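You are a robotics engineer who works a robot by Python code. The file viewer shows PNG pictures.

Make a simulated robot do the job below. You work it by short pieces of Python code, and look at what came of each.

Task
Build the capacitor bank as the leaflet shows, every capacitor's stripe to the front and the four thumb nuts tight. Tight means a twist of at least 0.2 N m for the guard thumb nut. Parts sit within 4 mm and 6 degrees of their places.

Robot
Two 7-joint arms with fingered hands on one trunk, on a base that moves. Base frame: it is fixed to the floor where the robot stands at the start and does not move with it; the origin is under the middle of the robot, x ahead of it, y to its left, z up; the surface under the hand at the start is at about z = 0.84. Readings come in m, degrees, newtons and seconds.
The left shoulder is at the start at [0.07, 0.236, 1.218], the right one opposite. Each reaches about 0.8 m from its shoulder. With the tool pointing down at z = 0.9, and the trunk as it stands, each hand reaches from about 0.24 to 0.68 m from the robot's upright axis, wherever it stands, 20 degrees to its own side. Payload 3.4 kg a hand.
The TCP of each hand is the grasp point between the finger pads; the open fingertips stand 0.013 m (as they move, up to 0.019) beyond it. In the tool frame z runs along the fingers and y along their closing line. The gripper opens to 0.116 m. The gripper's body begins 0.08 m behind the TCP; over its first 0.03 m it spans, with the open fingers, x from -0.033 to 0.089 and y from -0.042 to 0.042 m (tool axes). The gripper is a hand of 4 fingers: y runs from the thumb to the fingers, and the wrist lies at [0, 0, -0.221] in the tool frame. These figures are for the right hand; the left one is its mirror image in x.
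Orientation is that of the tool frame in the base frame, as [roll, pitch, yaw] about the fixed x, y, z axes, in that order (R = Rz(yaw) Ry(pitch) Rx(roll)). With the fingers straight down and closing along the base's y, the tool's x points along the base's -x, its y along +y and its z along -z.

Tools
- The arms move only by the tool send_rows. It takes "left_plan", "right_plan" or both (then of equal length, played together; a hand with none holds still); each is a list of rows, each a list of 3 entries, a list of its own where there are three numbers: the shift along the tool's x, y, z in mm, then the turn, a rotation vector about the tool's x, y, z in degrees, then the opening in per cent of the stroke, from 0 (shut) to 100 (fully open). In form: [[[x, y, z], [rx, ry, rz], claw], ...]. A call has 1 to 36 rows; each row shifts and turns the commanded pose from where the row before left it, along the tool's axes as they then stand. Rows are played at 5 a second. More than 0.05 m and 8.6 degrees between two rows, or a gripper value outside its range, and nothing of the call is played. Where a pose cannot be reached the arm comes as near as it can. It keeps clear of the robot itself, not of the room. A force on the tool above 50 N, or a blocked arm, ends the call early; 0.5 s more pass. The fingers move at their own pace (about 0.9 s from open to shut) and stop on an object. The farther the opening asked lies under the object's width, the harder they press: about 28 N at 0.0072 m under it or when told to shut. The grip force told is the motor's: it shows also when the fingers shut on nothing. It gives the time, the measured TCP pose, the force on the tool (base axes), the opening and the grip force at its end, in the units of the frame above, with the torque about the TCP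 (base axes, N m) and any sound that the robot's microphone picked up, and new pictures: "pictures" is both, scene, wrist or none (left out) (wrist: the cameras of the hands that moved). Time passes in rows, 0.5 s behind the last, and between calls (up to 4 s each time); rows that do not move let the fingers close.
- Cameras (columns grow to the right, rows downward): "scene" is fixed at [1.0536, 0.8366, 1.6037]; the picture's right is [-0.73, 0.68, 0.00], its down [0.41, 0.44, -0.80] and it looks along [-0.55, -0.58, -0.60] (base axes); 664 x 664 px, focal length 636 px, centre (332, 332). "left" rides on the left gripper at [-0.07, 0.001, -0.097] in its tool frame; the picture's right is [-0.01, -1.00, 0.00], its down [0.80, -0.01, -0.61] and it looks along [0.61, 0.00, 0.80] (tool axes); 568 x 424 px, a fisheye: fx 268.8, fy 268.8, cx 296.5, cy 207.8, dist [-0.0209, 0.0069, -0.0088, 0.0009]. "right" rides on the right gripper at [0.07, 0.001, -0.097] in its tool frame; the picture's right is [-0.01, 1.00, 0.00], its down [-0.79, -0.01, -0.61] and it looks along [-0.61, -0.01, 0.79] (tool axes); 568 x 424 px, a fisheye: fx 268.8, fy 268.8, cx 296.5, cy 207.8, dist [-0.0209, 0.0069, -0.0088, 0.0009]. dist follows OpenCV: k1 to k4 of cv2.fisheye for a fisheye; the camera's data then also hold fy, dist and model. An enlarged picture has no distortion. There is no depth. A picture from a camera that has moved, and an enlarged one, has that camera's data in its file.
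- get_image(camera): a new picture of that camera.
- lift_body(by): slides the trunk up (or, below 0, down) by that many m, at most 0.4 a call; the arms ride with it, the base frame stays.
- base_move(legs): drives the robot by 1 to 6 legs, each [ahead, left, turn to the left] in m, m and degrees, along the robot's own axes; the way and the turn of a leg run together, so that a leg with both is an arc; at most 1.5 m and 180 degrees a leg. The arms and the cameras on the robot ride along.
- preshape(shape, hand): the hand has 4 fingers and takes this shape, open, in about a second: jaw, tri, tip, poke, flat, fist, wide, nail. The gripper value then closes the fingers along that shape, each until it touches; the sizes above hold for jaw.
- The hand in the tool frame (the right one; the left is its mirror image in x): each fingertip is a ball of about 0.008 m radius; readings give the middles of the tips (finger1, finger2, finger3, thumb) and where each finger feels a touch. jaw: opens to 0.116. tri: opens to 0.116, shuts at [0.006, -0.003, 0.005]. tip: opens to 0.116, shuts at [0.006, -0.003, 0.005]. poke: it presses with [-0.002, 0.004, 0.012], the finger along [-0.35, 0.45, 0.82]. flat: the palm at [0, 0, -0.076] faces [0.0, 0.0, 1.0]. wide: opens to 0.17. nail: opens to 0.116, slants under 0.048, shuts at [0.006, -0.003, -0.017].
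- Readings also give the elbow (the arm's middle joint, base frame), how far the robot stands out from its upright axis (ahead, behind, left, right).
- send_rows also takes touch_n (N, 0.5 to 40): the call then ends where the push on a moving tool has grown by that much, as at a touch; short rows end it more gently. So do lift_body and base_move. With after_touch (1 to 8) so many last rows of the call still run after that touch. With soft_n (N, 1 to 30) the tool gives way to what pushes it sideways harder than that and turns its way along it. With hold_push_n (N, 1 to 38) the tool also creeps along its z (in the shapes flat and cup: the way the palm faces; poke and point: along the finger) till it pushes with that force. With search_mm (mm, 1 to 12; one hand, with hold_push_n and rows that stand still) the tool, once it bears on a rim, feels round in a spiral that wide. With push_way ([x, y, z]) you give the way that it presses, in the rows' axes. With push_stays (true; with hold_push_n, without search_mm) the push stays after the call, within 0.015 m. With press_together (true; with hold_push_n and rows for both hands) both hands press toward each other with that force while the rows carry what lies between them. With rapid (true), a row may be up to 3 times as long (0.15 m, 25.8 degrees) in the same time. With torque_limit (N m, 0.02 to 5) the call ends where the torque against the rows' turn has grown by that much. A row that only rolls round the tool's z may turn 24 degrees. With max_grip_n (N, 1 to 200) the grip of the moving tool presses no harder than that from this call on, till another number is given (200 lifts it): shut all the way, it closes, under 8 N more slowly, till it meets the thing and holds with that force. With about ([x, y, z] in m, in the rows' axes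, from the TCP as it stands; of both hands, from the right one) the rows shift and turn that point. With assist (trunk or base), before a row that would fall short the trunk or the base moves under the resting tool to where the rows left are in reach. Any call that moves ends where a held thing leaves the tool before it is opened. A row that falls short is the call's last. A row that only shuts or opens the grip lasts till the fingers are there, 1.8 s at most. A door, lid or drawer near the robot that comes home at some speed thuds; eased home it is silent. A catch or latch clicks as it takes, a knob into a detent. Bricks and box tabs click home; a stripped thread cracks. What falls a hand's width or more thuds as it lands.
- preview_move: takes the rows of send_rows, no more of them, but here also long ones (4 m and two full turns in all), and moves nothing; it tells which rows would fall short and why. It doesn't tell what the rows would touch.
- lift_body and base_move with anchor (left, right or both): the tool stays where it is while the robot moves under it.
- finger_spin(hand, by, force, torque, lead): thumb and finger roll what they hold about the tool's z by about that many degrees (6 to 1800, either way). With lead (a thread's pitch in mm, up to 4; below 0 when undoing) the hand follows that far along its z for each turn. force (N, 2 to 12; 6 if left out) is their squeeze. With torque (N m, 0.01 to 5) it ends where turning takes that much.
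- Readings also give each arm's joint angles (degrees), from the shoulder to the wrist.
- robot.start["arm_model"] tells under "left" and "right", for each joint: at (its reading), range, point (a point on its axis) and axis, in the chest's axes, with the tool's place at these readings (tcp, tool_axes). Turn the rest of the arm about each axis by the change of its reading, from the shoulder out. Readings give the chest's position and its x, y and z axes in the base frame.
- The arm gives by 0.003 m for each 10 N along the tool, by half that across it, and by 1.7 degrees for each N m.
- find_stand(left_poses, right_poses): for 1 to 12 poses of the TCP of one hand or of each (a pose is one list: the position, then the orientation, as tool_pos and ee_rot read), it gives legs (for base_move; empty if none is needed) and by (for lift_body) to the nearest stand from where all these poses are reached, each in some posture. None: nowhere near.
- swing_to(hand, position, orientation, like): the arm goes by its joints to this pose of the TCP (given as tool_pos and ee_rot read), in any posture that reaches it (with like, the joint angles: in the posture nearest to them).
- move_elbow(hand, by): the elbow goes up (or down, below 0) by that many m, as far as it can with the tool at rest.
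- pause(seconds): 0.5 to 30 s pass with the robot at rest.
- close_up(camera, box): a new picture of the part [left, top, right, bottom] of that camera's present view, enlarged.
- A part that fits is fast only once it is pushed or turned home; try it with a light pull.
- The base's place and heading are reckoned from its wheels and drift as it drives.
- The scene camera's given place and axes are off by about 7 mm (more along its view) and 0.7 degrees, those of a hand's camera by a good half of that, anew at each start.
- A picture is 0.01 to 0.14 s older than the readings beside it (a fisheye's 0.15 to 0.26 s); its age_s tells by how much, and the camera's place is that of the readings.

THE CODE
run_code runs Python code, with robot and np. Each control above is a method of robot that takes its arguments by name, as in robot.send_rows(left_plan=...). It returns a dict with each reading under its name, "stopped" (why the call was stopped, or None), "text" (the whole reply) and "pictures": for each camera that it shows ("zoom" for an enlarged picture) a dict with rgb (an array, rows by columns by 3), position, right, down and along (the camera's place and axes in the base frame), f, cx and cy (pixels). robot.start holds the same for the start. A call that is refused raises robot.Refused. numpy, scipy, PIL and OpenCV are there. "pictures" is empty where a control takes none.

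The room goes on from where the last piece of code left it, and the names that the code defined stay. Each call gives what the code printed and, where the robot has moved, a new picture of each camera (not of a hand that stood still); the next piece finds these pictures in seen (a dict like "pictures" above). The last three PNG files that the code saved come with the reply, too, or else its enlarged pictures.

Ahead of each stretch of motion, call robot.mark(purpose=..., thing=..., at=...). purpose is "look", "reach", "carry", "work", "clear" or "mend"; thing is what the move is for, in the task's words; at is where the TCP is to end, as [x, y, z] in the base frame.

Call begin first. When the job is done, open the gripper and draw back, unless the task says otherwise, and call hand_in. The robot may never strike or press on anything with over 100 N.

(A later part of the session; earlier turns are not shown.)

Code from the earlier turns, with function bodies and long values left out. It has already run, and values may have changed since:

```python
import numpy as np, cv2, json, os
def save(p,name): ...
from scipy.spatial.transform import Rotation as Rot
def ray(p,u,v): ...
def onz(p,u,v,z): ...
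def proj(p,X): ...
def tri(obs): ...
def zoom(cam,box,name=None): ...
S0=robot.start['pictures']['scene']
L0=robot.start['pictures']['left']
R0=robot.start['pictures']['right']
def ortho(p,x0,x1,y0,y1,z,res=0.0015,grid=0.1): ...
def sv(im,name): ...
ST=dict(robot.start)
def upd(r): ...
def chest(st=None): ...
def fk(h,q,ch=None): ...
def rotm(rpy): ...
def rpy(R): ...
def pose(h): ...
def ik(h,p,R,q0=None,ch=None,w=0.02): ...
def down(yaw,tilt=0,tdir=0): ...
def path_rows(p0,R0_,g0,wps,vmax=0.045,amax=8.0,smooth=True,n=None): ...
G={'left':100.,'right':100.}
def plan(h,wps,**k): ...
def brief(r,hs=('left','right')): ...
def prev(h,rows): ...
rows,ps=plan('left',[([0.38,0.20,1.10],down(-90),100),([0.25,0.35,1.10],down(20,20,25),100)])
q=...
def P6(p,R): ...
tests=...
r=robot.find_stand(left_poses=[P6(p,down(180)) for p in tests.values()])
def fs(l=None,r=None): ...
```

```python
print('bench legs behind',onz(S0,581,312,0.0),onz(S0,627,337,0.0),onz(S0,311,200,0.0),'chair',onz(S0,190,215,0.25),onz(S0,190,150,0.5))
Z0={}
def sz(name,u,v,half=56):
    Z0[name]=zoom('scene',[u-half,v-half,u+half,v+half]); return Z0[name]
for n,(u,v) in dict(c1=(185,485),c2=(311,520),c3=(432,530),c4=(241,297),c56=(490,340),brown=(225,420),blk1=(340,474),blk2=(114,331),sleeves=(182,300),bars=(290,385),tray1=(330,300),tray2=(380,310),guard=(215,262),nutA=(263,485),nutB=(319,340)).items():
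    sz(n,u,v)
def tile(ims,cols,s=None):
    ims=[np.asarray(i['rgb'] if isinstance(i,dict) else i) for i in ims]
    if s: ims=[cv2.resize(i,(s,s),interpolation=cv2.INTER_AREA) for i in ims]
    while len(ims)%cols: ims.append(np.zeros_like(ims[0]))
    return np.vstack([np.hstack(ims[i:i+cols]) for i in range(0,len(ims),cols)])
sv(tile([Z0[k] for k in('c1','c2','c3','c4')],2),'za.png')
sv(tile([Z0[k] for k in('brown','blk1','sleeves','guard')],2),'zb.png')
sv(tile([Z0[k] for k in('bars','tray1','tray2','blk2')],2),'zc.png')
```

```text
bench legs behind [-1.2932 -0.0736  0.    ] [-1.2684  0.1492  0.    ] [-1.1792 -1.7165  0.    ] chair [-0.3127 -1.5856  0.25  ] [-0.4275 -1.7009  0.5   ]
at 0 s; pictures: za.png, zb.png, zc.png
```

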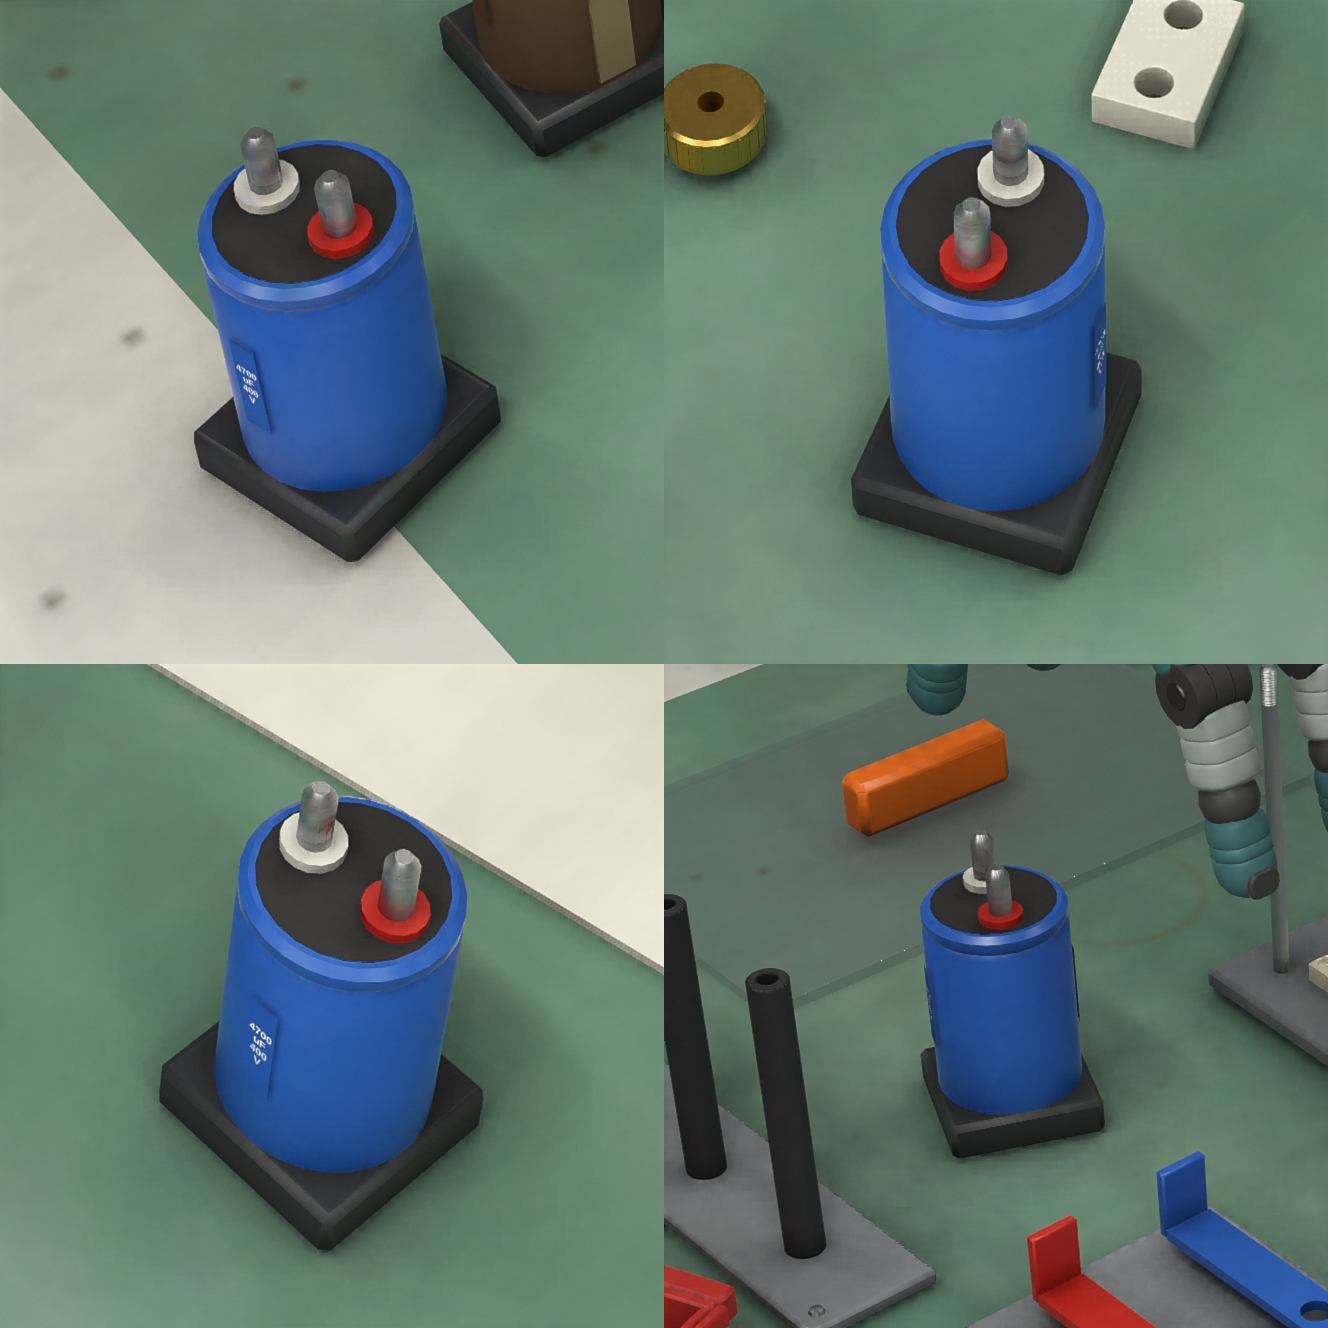

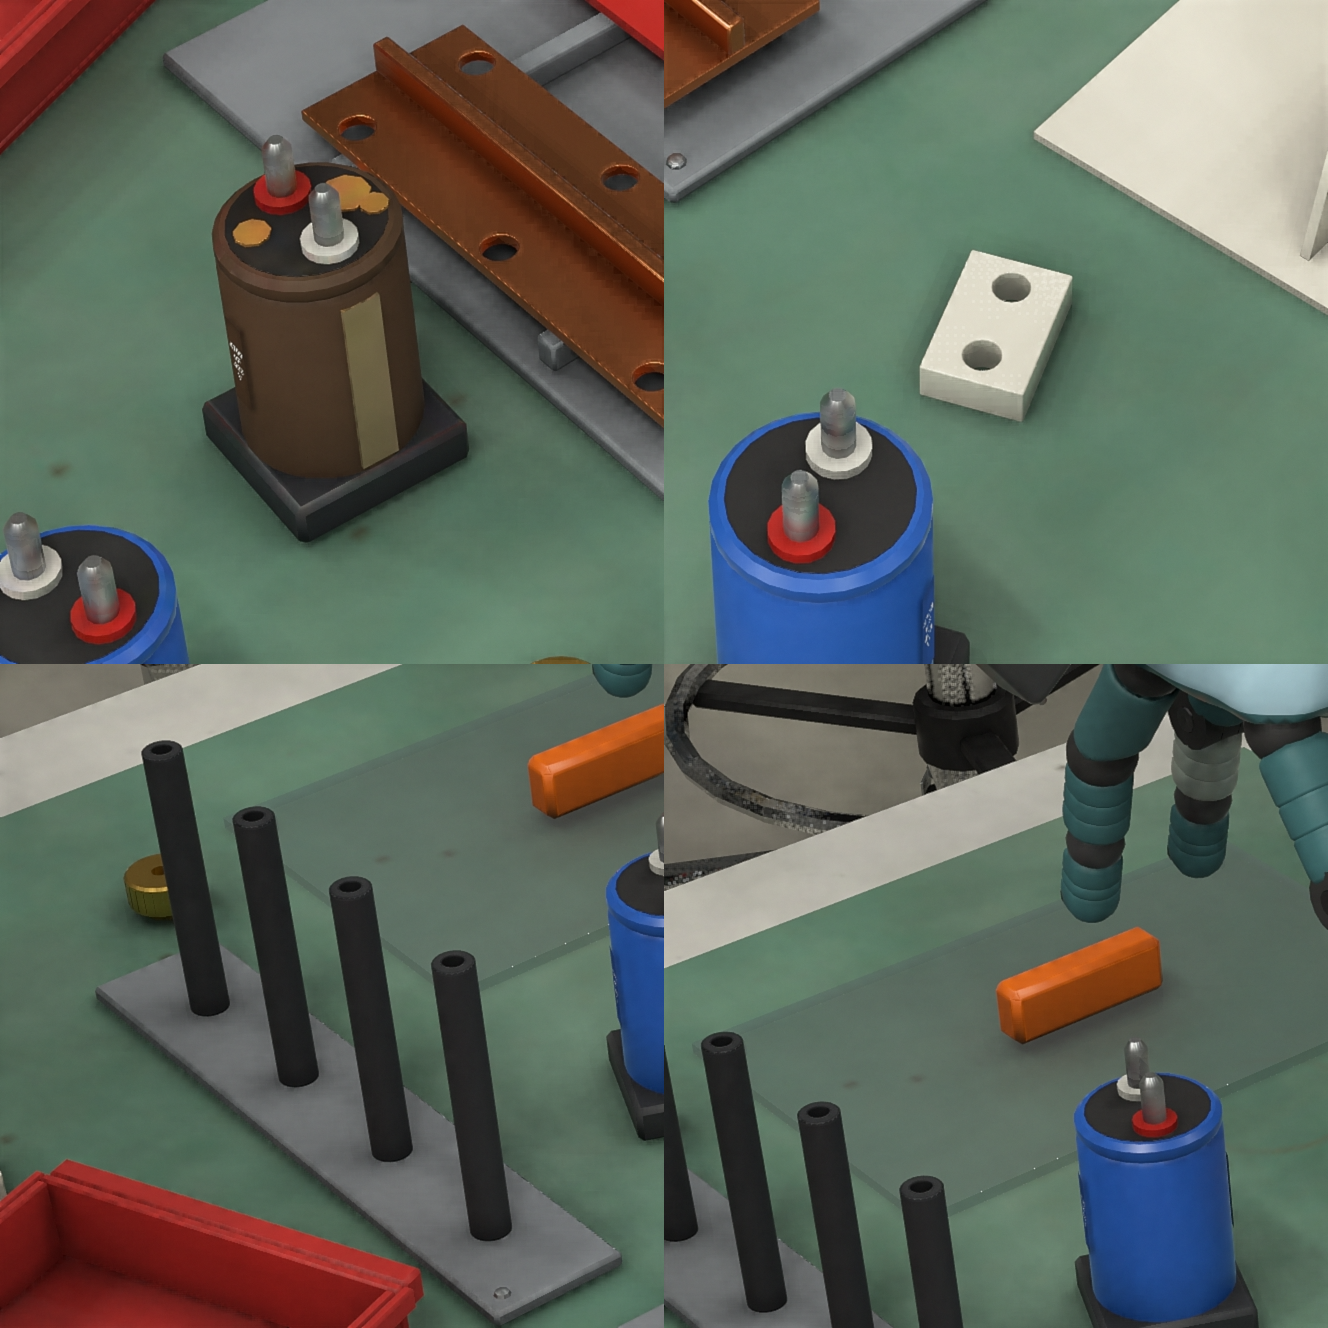

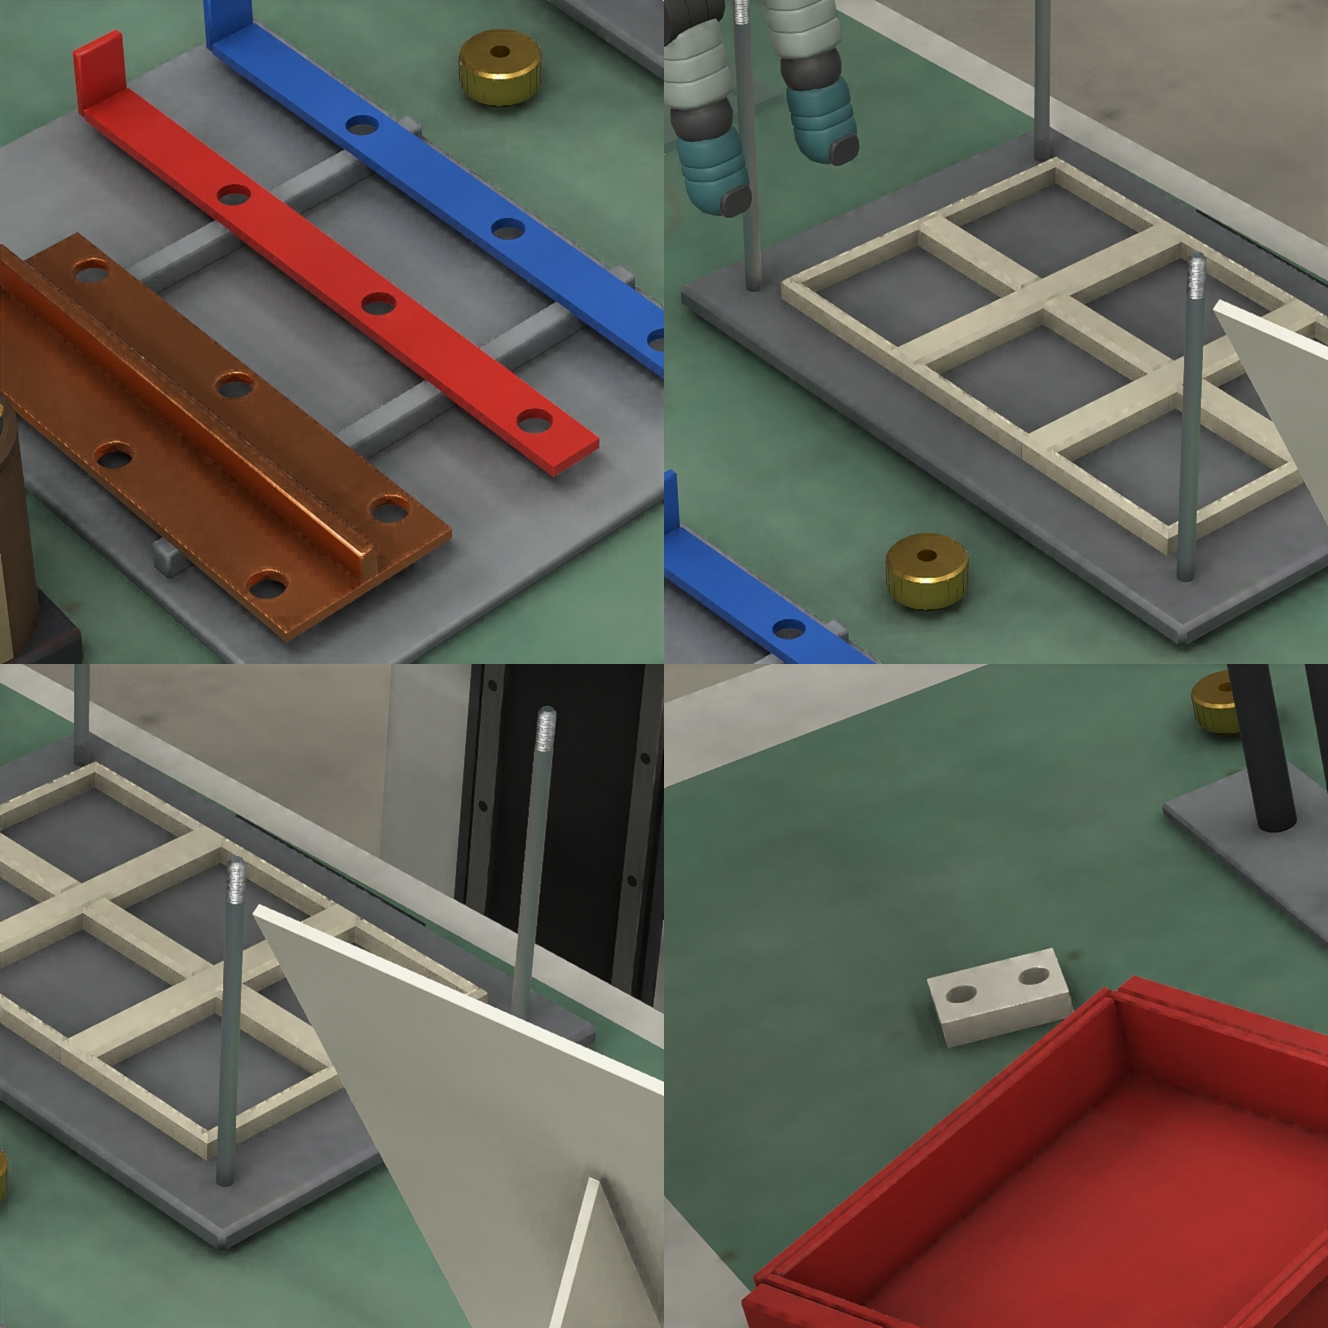

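```python
def tcam(p):
    return {k:v for k,v in p.items()}
def zat(cam,X,half=40,base=None,name=None):
    """enlarged picture round a world point"""
    base=base or robot.get_image(camera=cam)['pictures'][cam]
    u,v=proj(base,X); H,W=base['rgb'].shape[:2]
    l=int(np.clip(u-half,0,W-2*half)); t=int(np.clip(v-half,0,H-2*half))
    return zoom(cam,[l,t,l+2*half,t+2*half],name)
ZL={};ZR={}
ZL['bars1']=zoom('left',[175,5,275,105]);ZL['bars2']=zoom('left',[270,5,370,105]);ZL['bars3']=zoom('left',[180,85,280,185]);ZL['bars4']=zoom('left',[270,85,370,185])
ZL['tray1']=zoom('left',[240,185,340,285]);ZL['tray2']=zoom('left',[320,185,420,285]);ZL['tips']=zoom('left',[245,200,405,360])
ZR['c4']=zoom('right',[395,85,465,155]);ZR['guard']=zoom('right',[240,0,380,140]);ZR['sl']=zoom('right',[300,130,420,230]);ZR['tray']=zoom('right',[420,0,540,110]);ZR['nut']=zoom('right',[240,110,320,190])
sv(tile([ZL[k] for k in('bars1','bars2','bars3','bars4')],2),'za.png')
sv(tile([ZL[k] for k in('tray1','tray2','tips')]+[ZR['c4']],2),'zb.png')
sv(tile([ZR[k] for k in('guard','sl','tray','nut')],2),'zc.png')
```

```text
at 0 s; pictures: za.png, zb.png, zc.png
```

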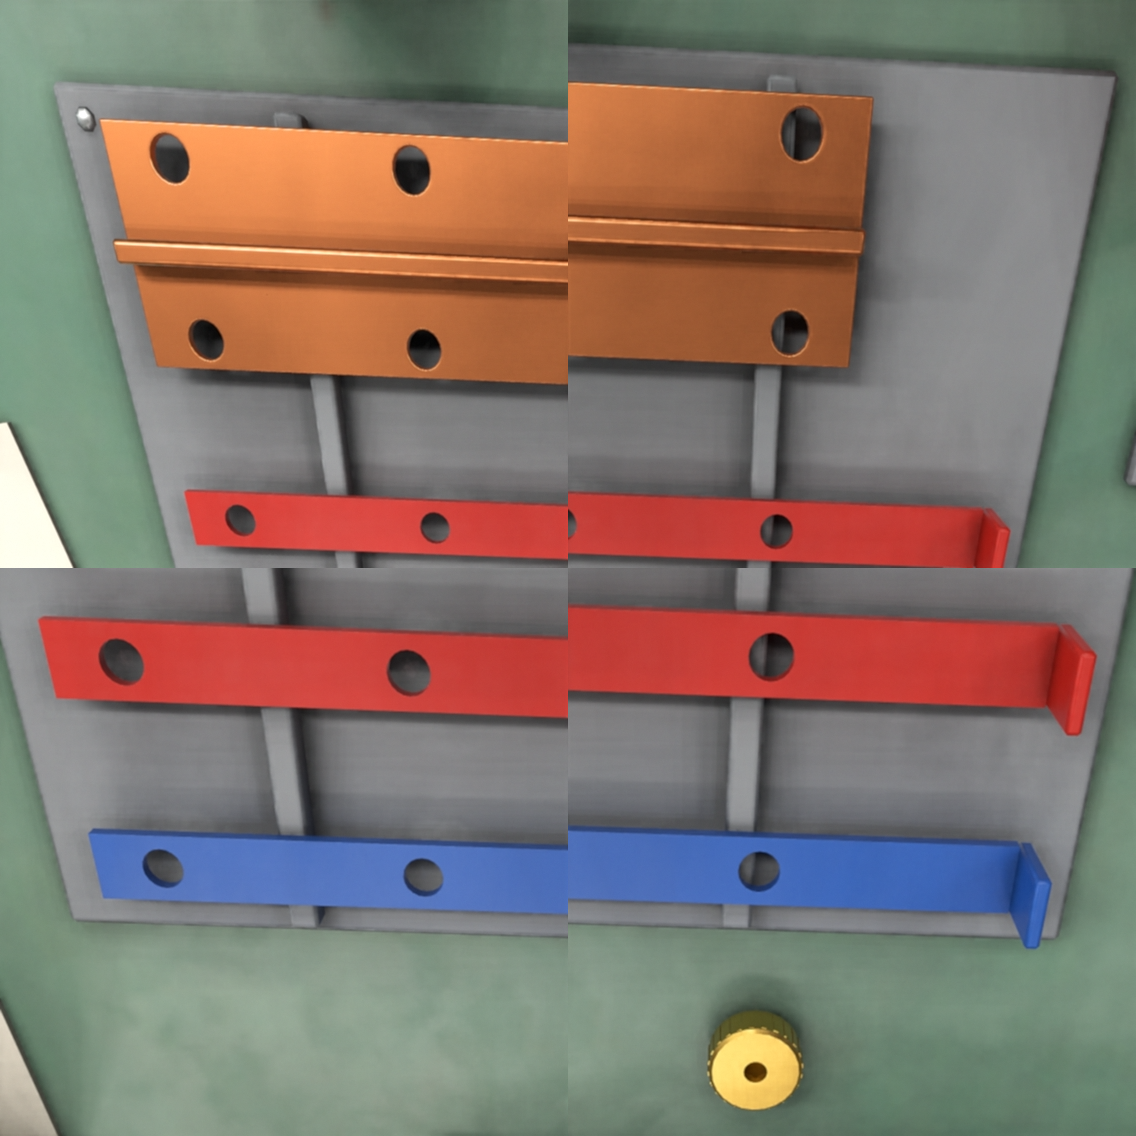

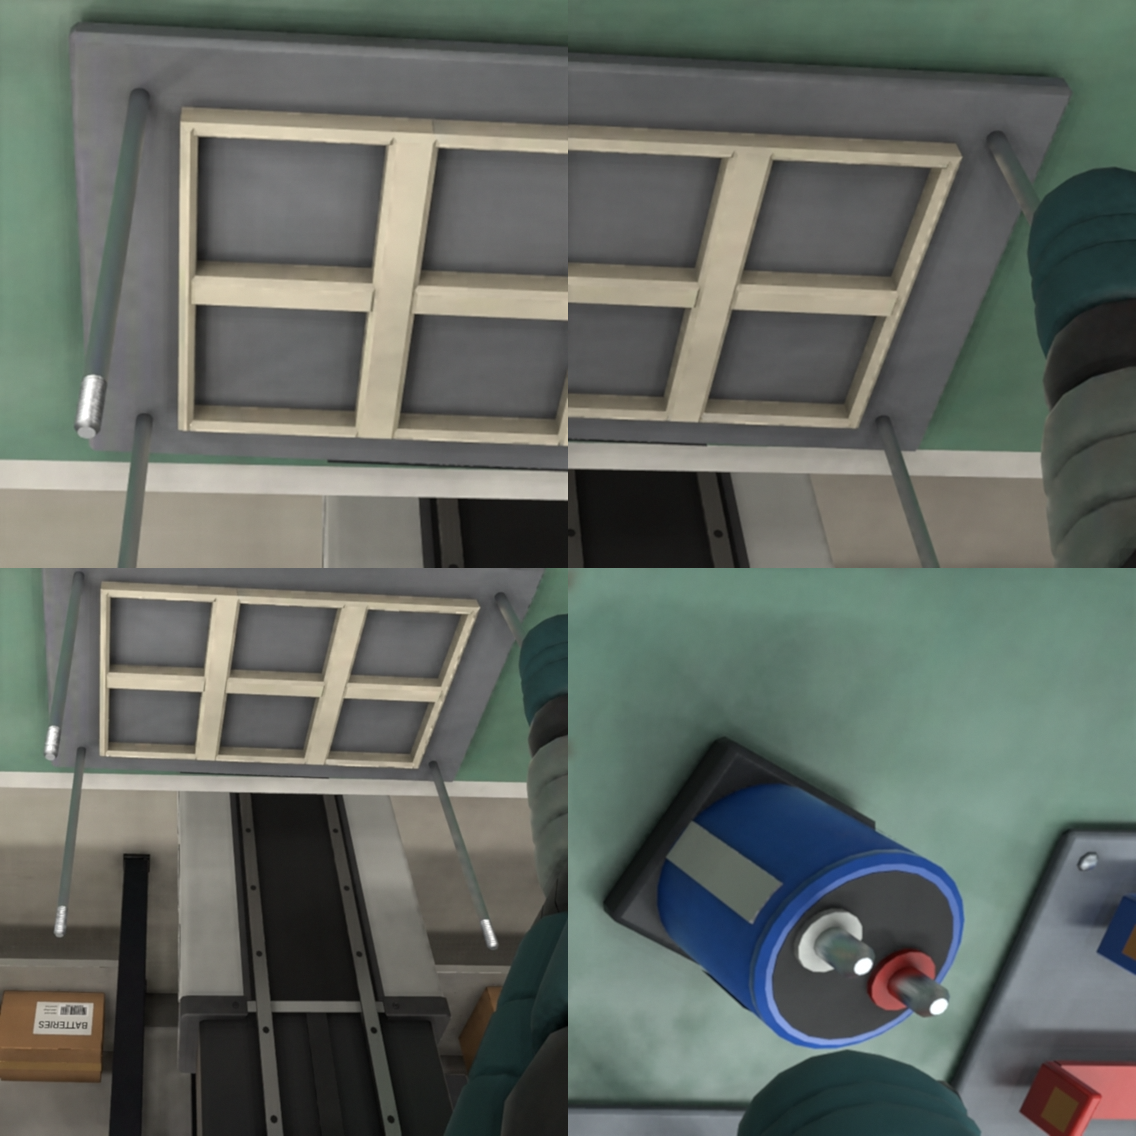

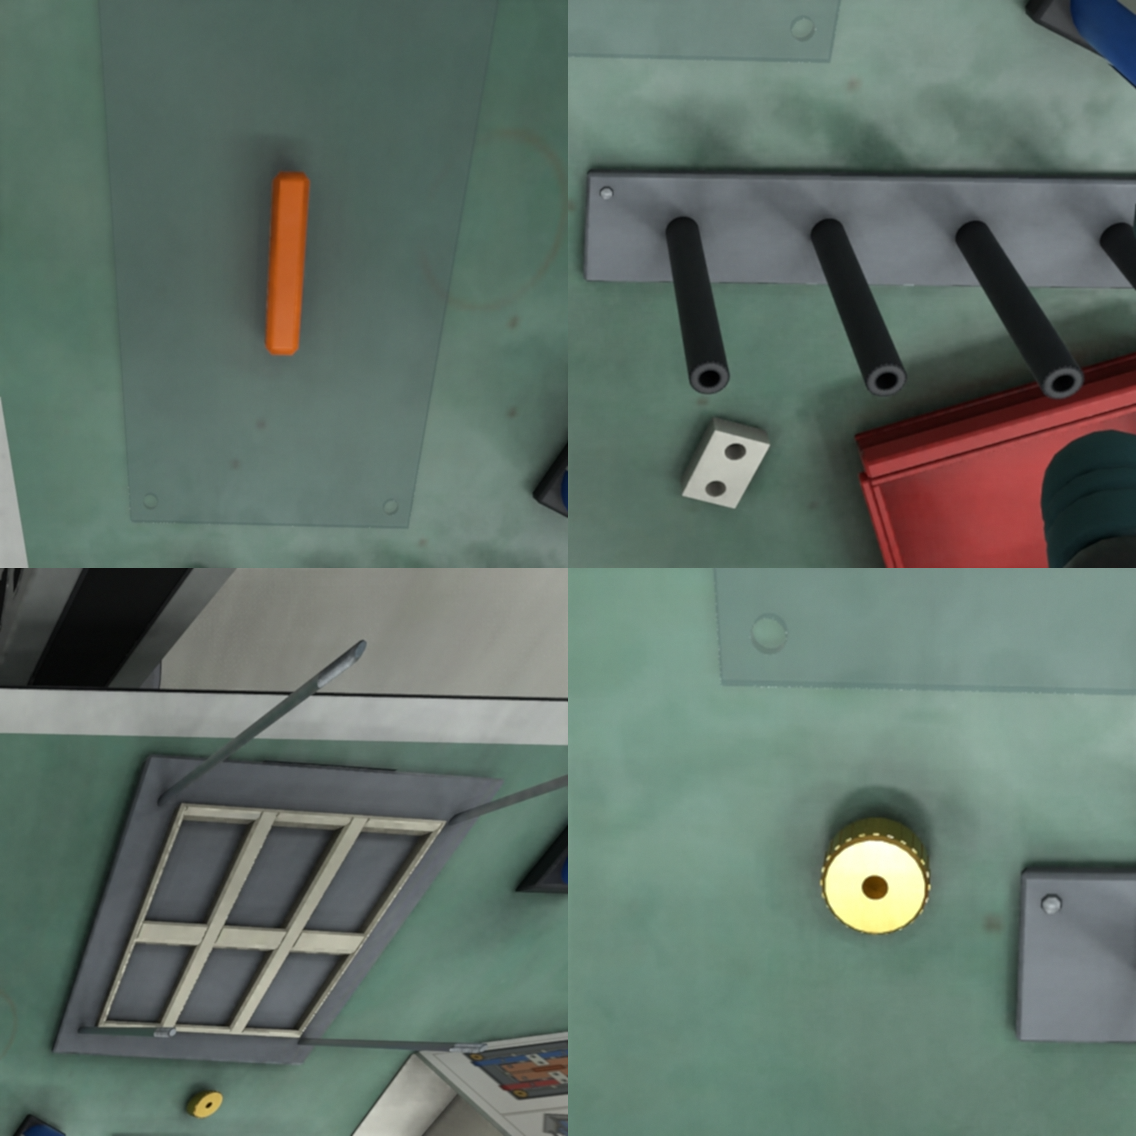

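```python
c0,Rc0=chest(); chB=(c0+np.array([-0.15,0,0]),Rc0)
def simpath(h,ps,ch=None,q=None,step=2,show=True):
    q=np.array(ST[h+'_joint angles']) if q is None else q; out=[]
    for i,(p,R,g) in enumerate(ps):
        q,e,er=ik(h,p,R,q,ch); out.append((q,e,er))
        if show and (i%step==0 or i==len(ps)-1): print(i,p,q.round(),round(e,1),round(er,1),fk(h,q,ch)[2][3])
    return out
p,R=pose('left');p=p+[-0.15,0,0]
for yawend in (50,):
    rows,ps=path_rows(p,R,100,[([0.30,0.20,1.10],down(120),100),([0.24,0.33,1.09],down(yawend,28,yawend-5),100)])
    simpath('left',ps,chB)
CAMT={'left':np.array([-0.07,0.001,-0.097]),'right':np.array([0.07,0.001,-0.097])}
_p,_R=pose('left'); CAM0={}
for h,pic in(('left',L0),('right',R0)):
    _p,_R=pose(h); CAM0[h]=(_R.T@(pic['position']-_p),_R.T@np.array([pic['right'],pic['down'],pic['along']]).T); print(CAM0[h])
def vcam(h,p,R):
    t,A=CAM0[h]; B=R@A
    d=dict(L0); d.update(position=p+R@t,right=B[:,0],down=B[:,1],along=B[:,2]); return d
leaf=np.array([[0.361,0.307,0.845],[0.307,0.719,0.845],[0.499,0.325,1.10],[0.445,0.737,1.10]])
print(proj(vcam('left',*ps[-1][:2]),leaf),vcam('left',*ps[-1][:2])['position'])
```

```text
0 [0.354  0.1292 1.0997] [ 86.  30. -67.  87. -94. 111. -42.] 0.0 0.0 [0.1709 0.3482 1.2139]
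2 [0.3386 0.1494 1.0998] [ 85.  35. -66.  93. -93. 112. -56.] 0.0 0.0 [0.1598 0.3703 1.2109]
4 [0.3231 0.1697 1.0999] [ 84.  40. -65.  98. -91. 112. -70.] 0.0 0.0 [0.1468 0.3912 1.2084]
6 [0.3077 0.1899 1.1   ] [ 83.  45. -64. 103. -90. 112. -85.] 0.0 0.0 [0.1319 0.4109 1.2065]
8 [0.294 0.213 1.099] [  83.   49.  -64.  108.  -90.  114. -100.] 0.0 0.0 [0.1184 0.4261 1.2072]
10 [0.282 0.239 1.097] [  86.   54.  -68.  114.  -92.  114. -113.] 0.0 0.0 [0.1026 0.4417 1.2169]
12 [0.27  0.265 1.095] [  88.   59.  -70.  120.  -95.  114. -127.] 0.0 0.0 [0.0825 0.458  1.2211]
14 [0.258 0.291 1.093] [  88.   66.  -71.  128.  -99.  113. -142.] 0.0 0.0 [0.0556 0.4754 1.2219]
16 [0.246 0.317 1.091] [  87.   75.  -71.  135. -104.  109. -158.] 0.0 0.0 [0.0185 0.493  1.2228]
17 [0.24 0.33 1.09] [  87.   80.  -71.  139. -106.  107. -166.] 0.0 0.0 [-0.005   0.5008  1.2235]
(array([-0.0704,  0.0005, -0.0957]), array([[-0.0083,  0.7949,  0.6068],
       [-1.    , -0.0092, -0.0017],
       [ 0.0041, -0.6068,  0.7949]]))
(array([ 0.0706,  0.0007, -0.097 ]), array([[-0.0106, -0.7953, -0.606 ],
       [ 0.9999, -0.0071, -0.008 ],
       [ 0.0021, -0.6061,  0.7954]]))
[[220.165   43.8921]
 [398.7034 172.5927]
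 [127.2161 263.9755]
 [348.7307 304.5555]] [0.1692 0.2497 1.1416]
at 0 s; pictures: none, as the robot has not moved
```

```python
robot.mark(purpose='reach',thing='capacitor in front of the leaflet',at=[0.23,0.33,1.09])
r=upd(robot.base_move(legs=[[-0.15,0,0]])); brief(r); print(r['robot x, y, heading'],r['chest position'],r['chest axes'])
rows,ps=plan('left',[([0.30,0.20,1.10],down(120),100),([0.23,0.33,1.09],down(54,28,50),100)])
prev('left',rows)
```

```text
t 1.5 stopped: None
left [0.3666, 0.1193, 1.0961] [179.9, -0.2, -179.8] F [-0.5, 0.0, -0.7] T [0.03, -0.03, 0.03] w 0.116 gf 0.0 q [86.9, 27.1, -67.3, 83.9, -95.3, 110.9, -34.7] elb [0.176, 0.3367, 1.2159]
right [0.2378, -0.2787, 1.1672] [179.8, -0.2, 179.9] F [-0.4, -0.3, 0.9] T [-0.02, -0.04, -0.04] w 0.1157 gf 0.1 q [-8.5, 129.2, 26.4, 115.1, -49.0, 85.6, 125.9] elb [-0.0303, -0.4376, 1.3918]
[-0.1497, 0.0009, 0.3] [-0.1445, -0.0004, 1.2187] [[1.0, 0.001, -0.0055], [-0.001, 1.0, 0.0006], [0.0055, -0.0006, 1.0]]
every row is in reach
left fingertips at the last pose, as now bent (base frame): [[0.271, 0.28, 1.082], [0.29, 0.307, 1.1], [0.185, 0.386, 1.095], [0.165, 0.359, 1.077]]
at 2 s; pictures: scene, right, left
```

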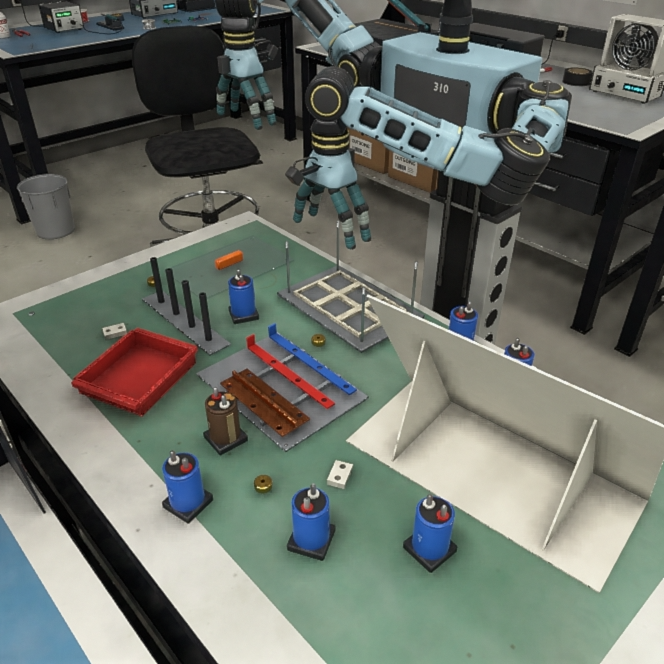

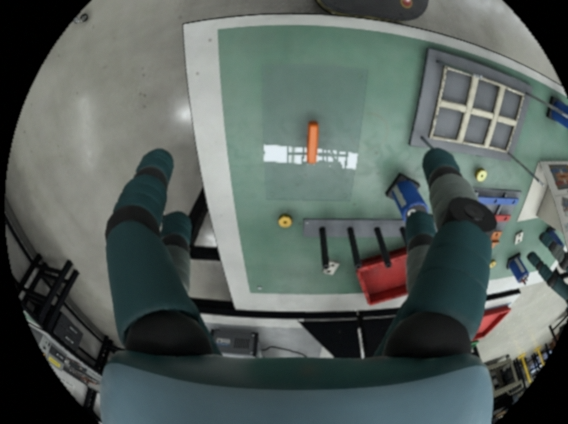

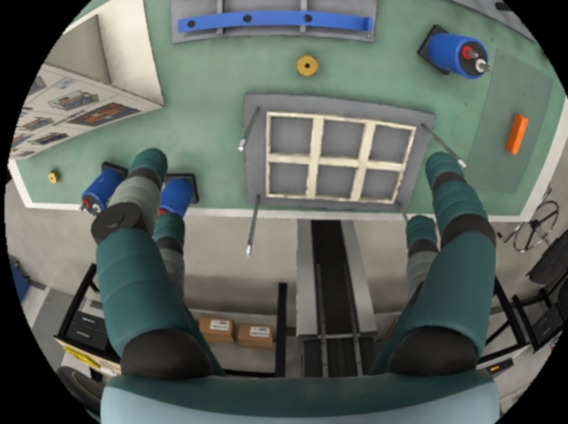

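```python
L1=seen['left'];R1=seen['right']
ZL['t1a']=zoom('left',[230,90,330,190]);ZL['t1b']=zoom('left',[335,95,475,235]);ZL['t1c']=zoom('left',[225,165,325,265]);ZL['bar']=zoom('left',[230,0,330,100]);ZL['c4']=zoom('left',[415,15,495,95])
ZR['t1']=zoom('right',[405,40,535,170]);ZR['g1']=zoom('right',[240,60,390,210]);ZR['sl1']=zoom('right',[275,195,415,305])
sv(tile([ZL['t1a'],ZL['t1b'],ZL['t1c'],ZR['t1']],2),'za.png')
def send(h,rows,**k):
    out=None
    for i in range(0,len(rows),36):
        out=upd(robot.send_rows(**{h+'_plan':rows[i:i+36]},**k)); 
        if out['stopped']: break
    G[h]=rows[-1][2]
    return out
robot.mark(purpose='look',thing='leaflet',at=[0.23,0.33,1.09])
r=send('left',rows); brief(r,('left',)); print(r['text'][:300])
```

```text
t 6.0 stopped: None
left [0.2255, 0.3306, 1.0918] [177.7, -28.0, 54.6] F [0.0, -0.1, -1.0] T [0.0, -0.02, 0.0] w 0.116 gf 0.2 q [101.5, 80.5, -84.3, 141.1, -103.0, 108.0, -160.8] elb [-0.0119, 0.4993, 1.2332]
t: 6.0
left_tool_pos: [0.2255, 0.3306, 1.0918]
left_ee_rot: [177.7, -28.0, 54.6]
left_ft_force: [0.0, -0.1, -1.0]
left_wrist_torque: [0.0, -0.02, 0.0]
left_grip_width: 0.116
left_grip_force: 0.2
left_shape: jaw
left_fingertips: [[-0.0187, 0.0665, 0.0052], [0.0188, 0.0664, 0.005], [0.0195, -0.0657, 0
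at 6 s; pictures: scene, right, left, za.png
```

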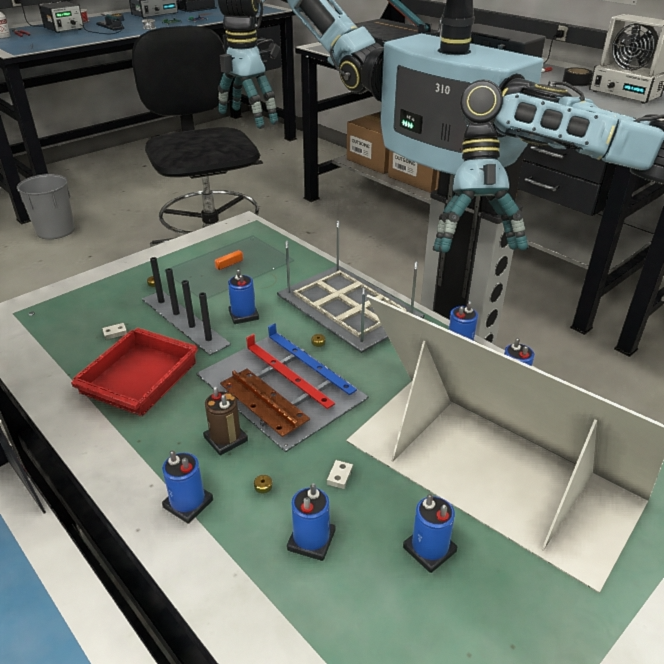

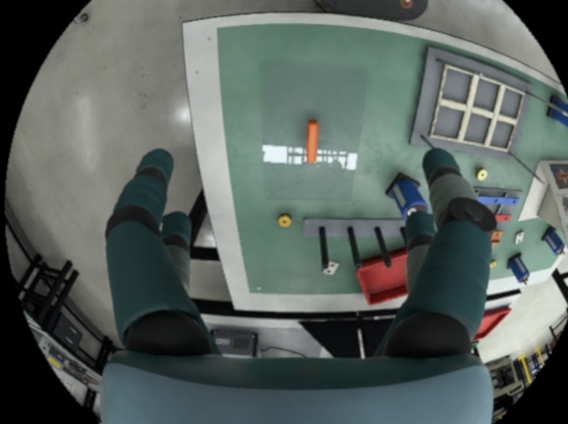

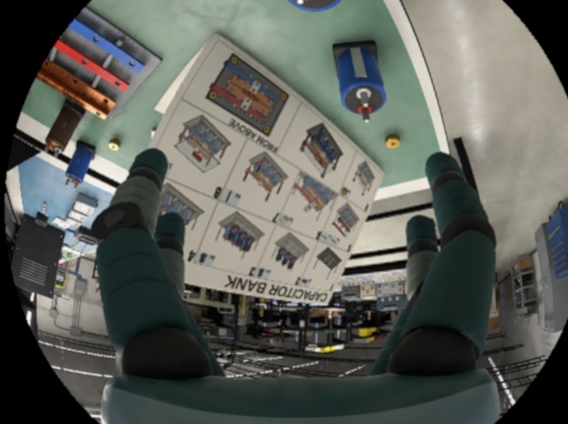

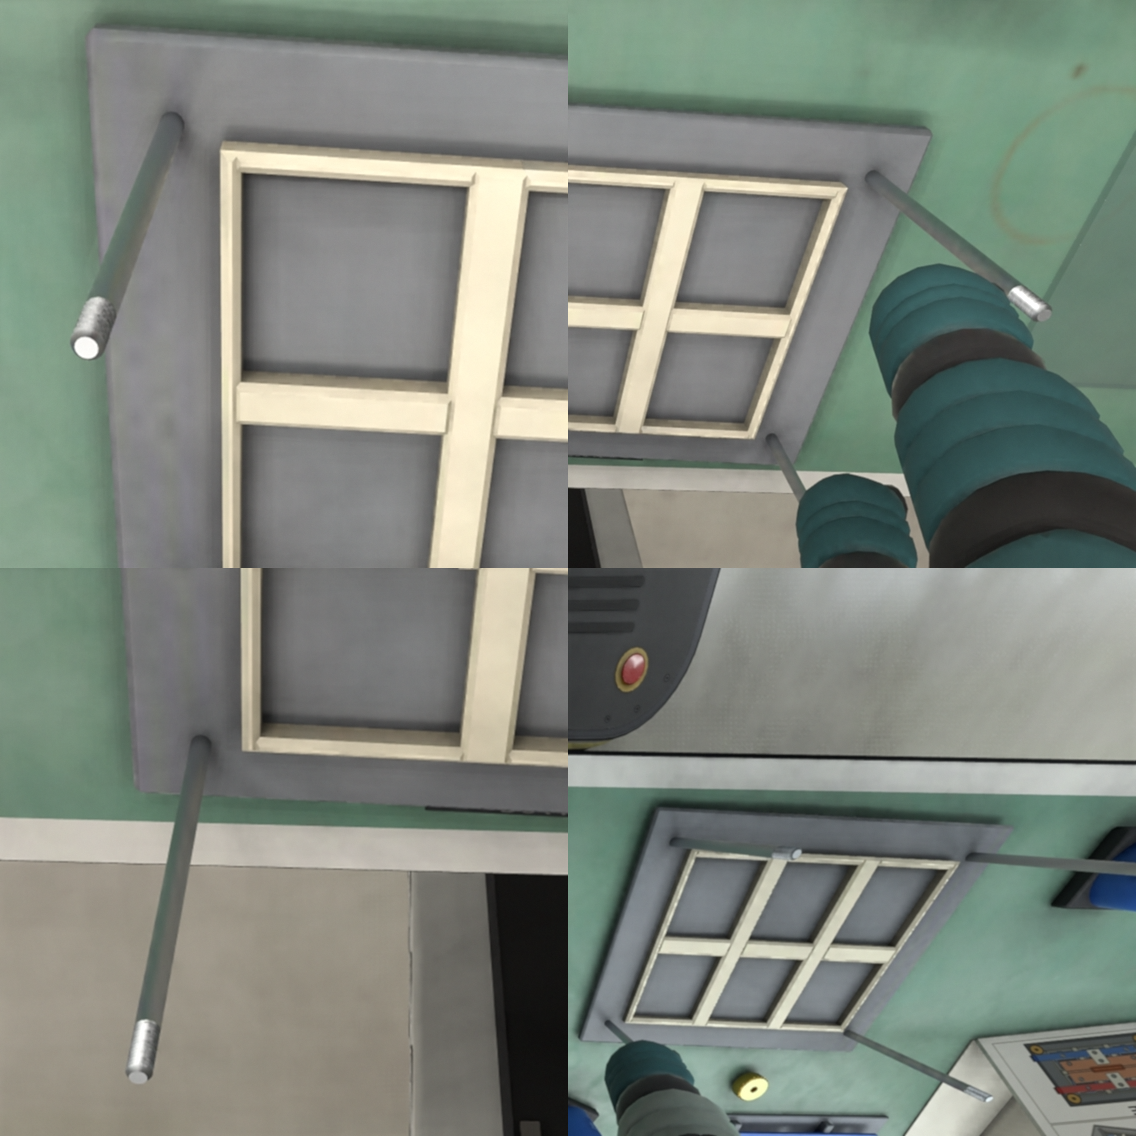

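```python
L2=seen['left']
LZ=[]
for l in range(130,390,55):
    for t in range(20,290,55):
        LZ.append(zoom('left',[l,t,l+80,t+80]))
# leaflet plane from its corners
o=onz(L2,217,33,0.845); print(o,onz(L2,385,170,0.845))
def mosaic(pics,O,U,V,W,H,res):
    us=np.arange(0,W,res);vs=np.arange(0,H,res)
    UU,VV=np.meshgrid(us,vs);P=O+UU[...,None]*U+VV[...,None]*V
    out=np.zeros(UU.shape+(3,),np.float32);best=np.zeros(UU.shape,np.float32)
    for p in pics:
        uv=proj(p,P.reshape(-1,3)).reshape(UU.shape+(2,)).astype(np.float32)
        h,w=p['rgb'].shape[:2]
        m=np.minimum(np.minimum(uv[...,0],w-1-uv[...,0]),np.minimum(uv[...,1],h-1-uv[...,1]))
        sc=np.where(m>2,p['f']*(1+np.minimum(m,60)/600),0).astype(np.float32)
        im=cv2.remap(np.ascontiguousarray(p['rgb']),uv[...,0],uv[...,1],cv2.INTER_CUBIC)
        k=sc>best;out[k]=im[k];best[k]=sc[k]
    return out.astype(np.uint8)
U=np.array([0.13,-0.9915,0]);Vup=np.array([0.9915*np.sin(np.radians(28)),0.13*np.sin(np.radians(28)),np.cos(np.radians(28))])
O=o-U*0.44+Vup*0.31
M=mosaic(LZ,O,U,-Vup,0.46,0.33,0.0003)
sv(M,'za.png');print(M.shape)
```

```text
[0.3382 0.3037 0.845 ] [0.287 0.711 0.845]
(1101, 1534, 3)
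at 6 s; pictures: za.png
```

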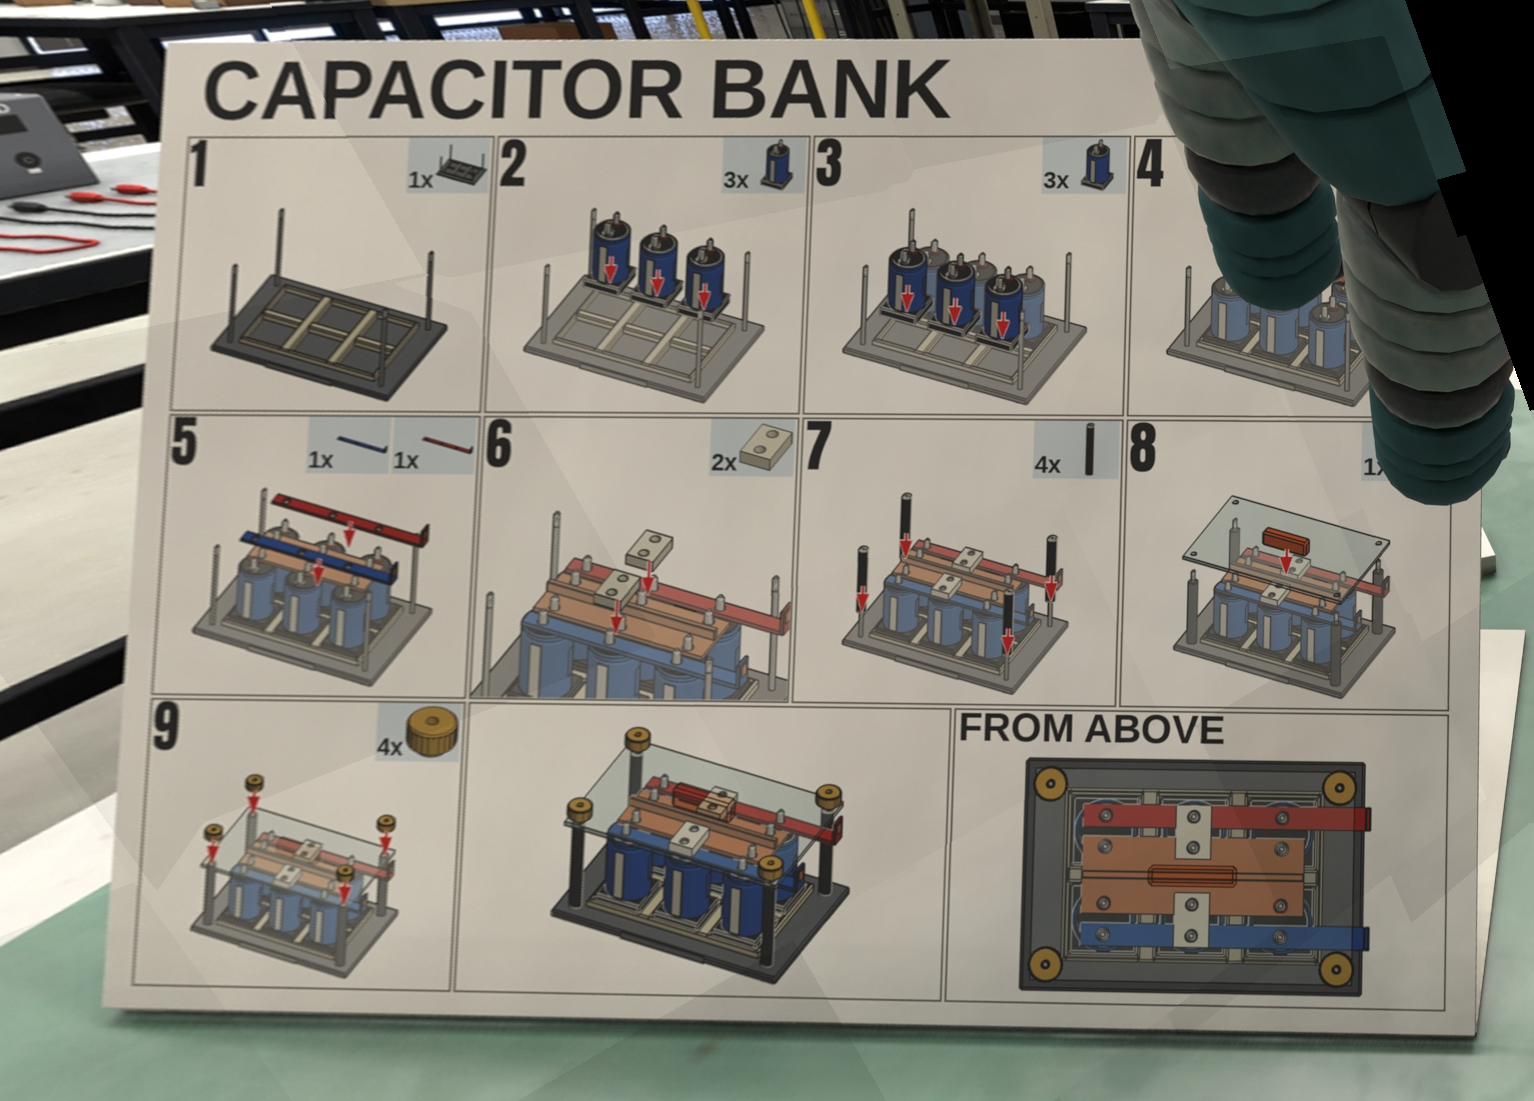

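```python
sv(mosaic(LZ,O+U*0.135-Vup*0.205,U,-Vup,0.31,0.10,0.00018),'za.png')
sv(mosaic(LZ,O+U*0.04-Vup*0.12,U,-Vup,0.30,0.095,0.00018),'zb.png')
sv(mosaic(LZ,O+U*0.14-Vup*0.035,U,-Vup,0.30,0.095,0.00018),'zc.png')
```

```text
at 6 s; pictures: za.png, zb.png, zc.png
```

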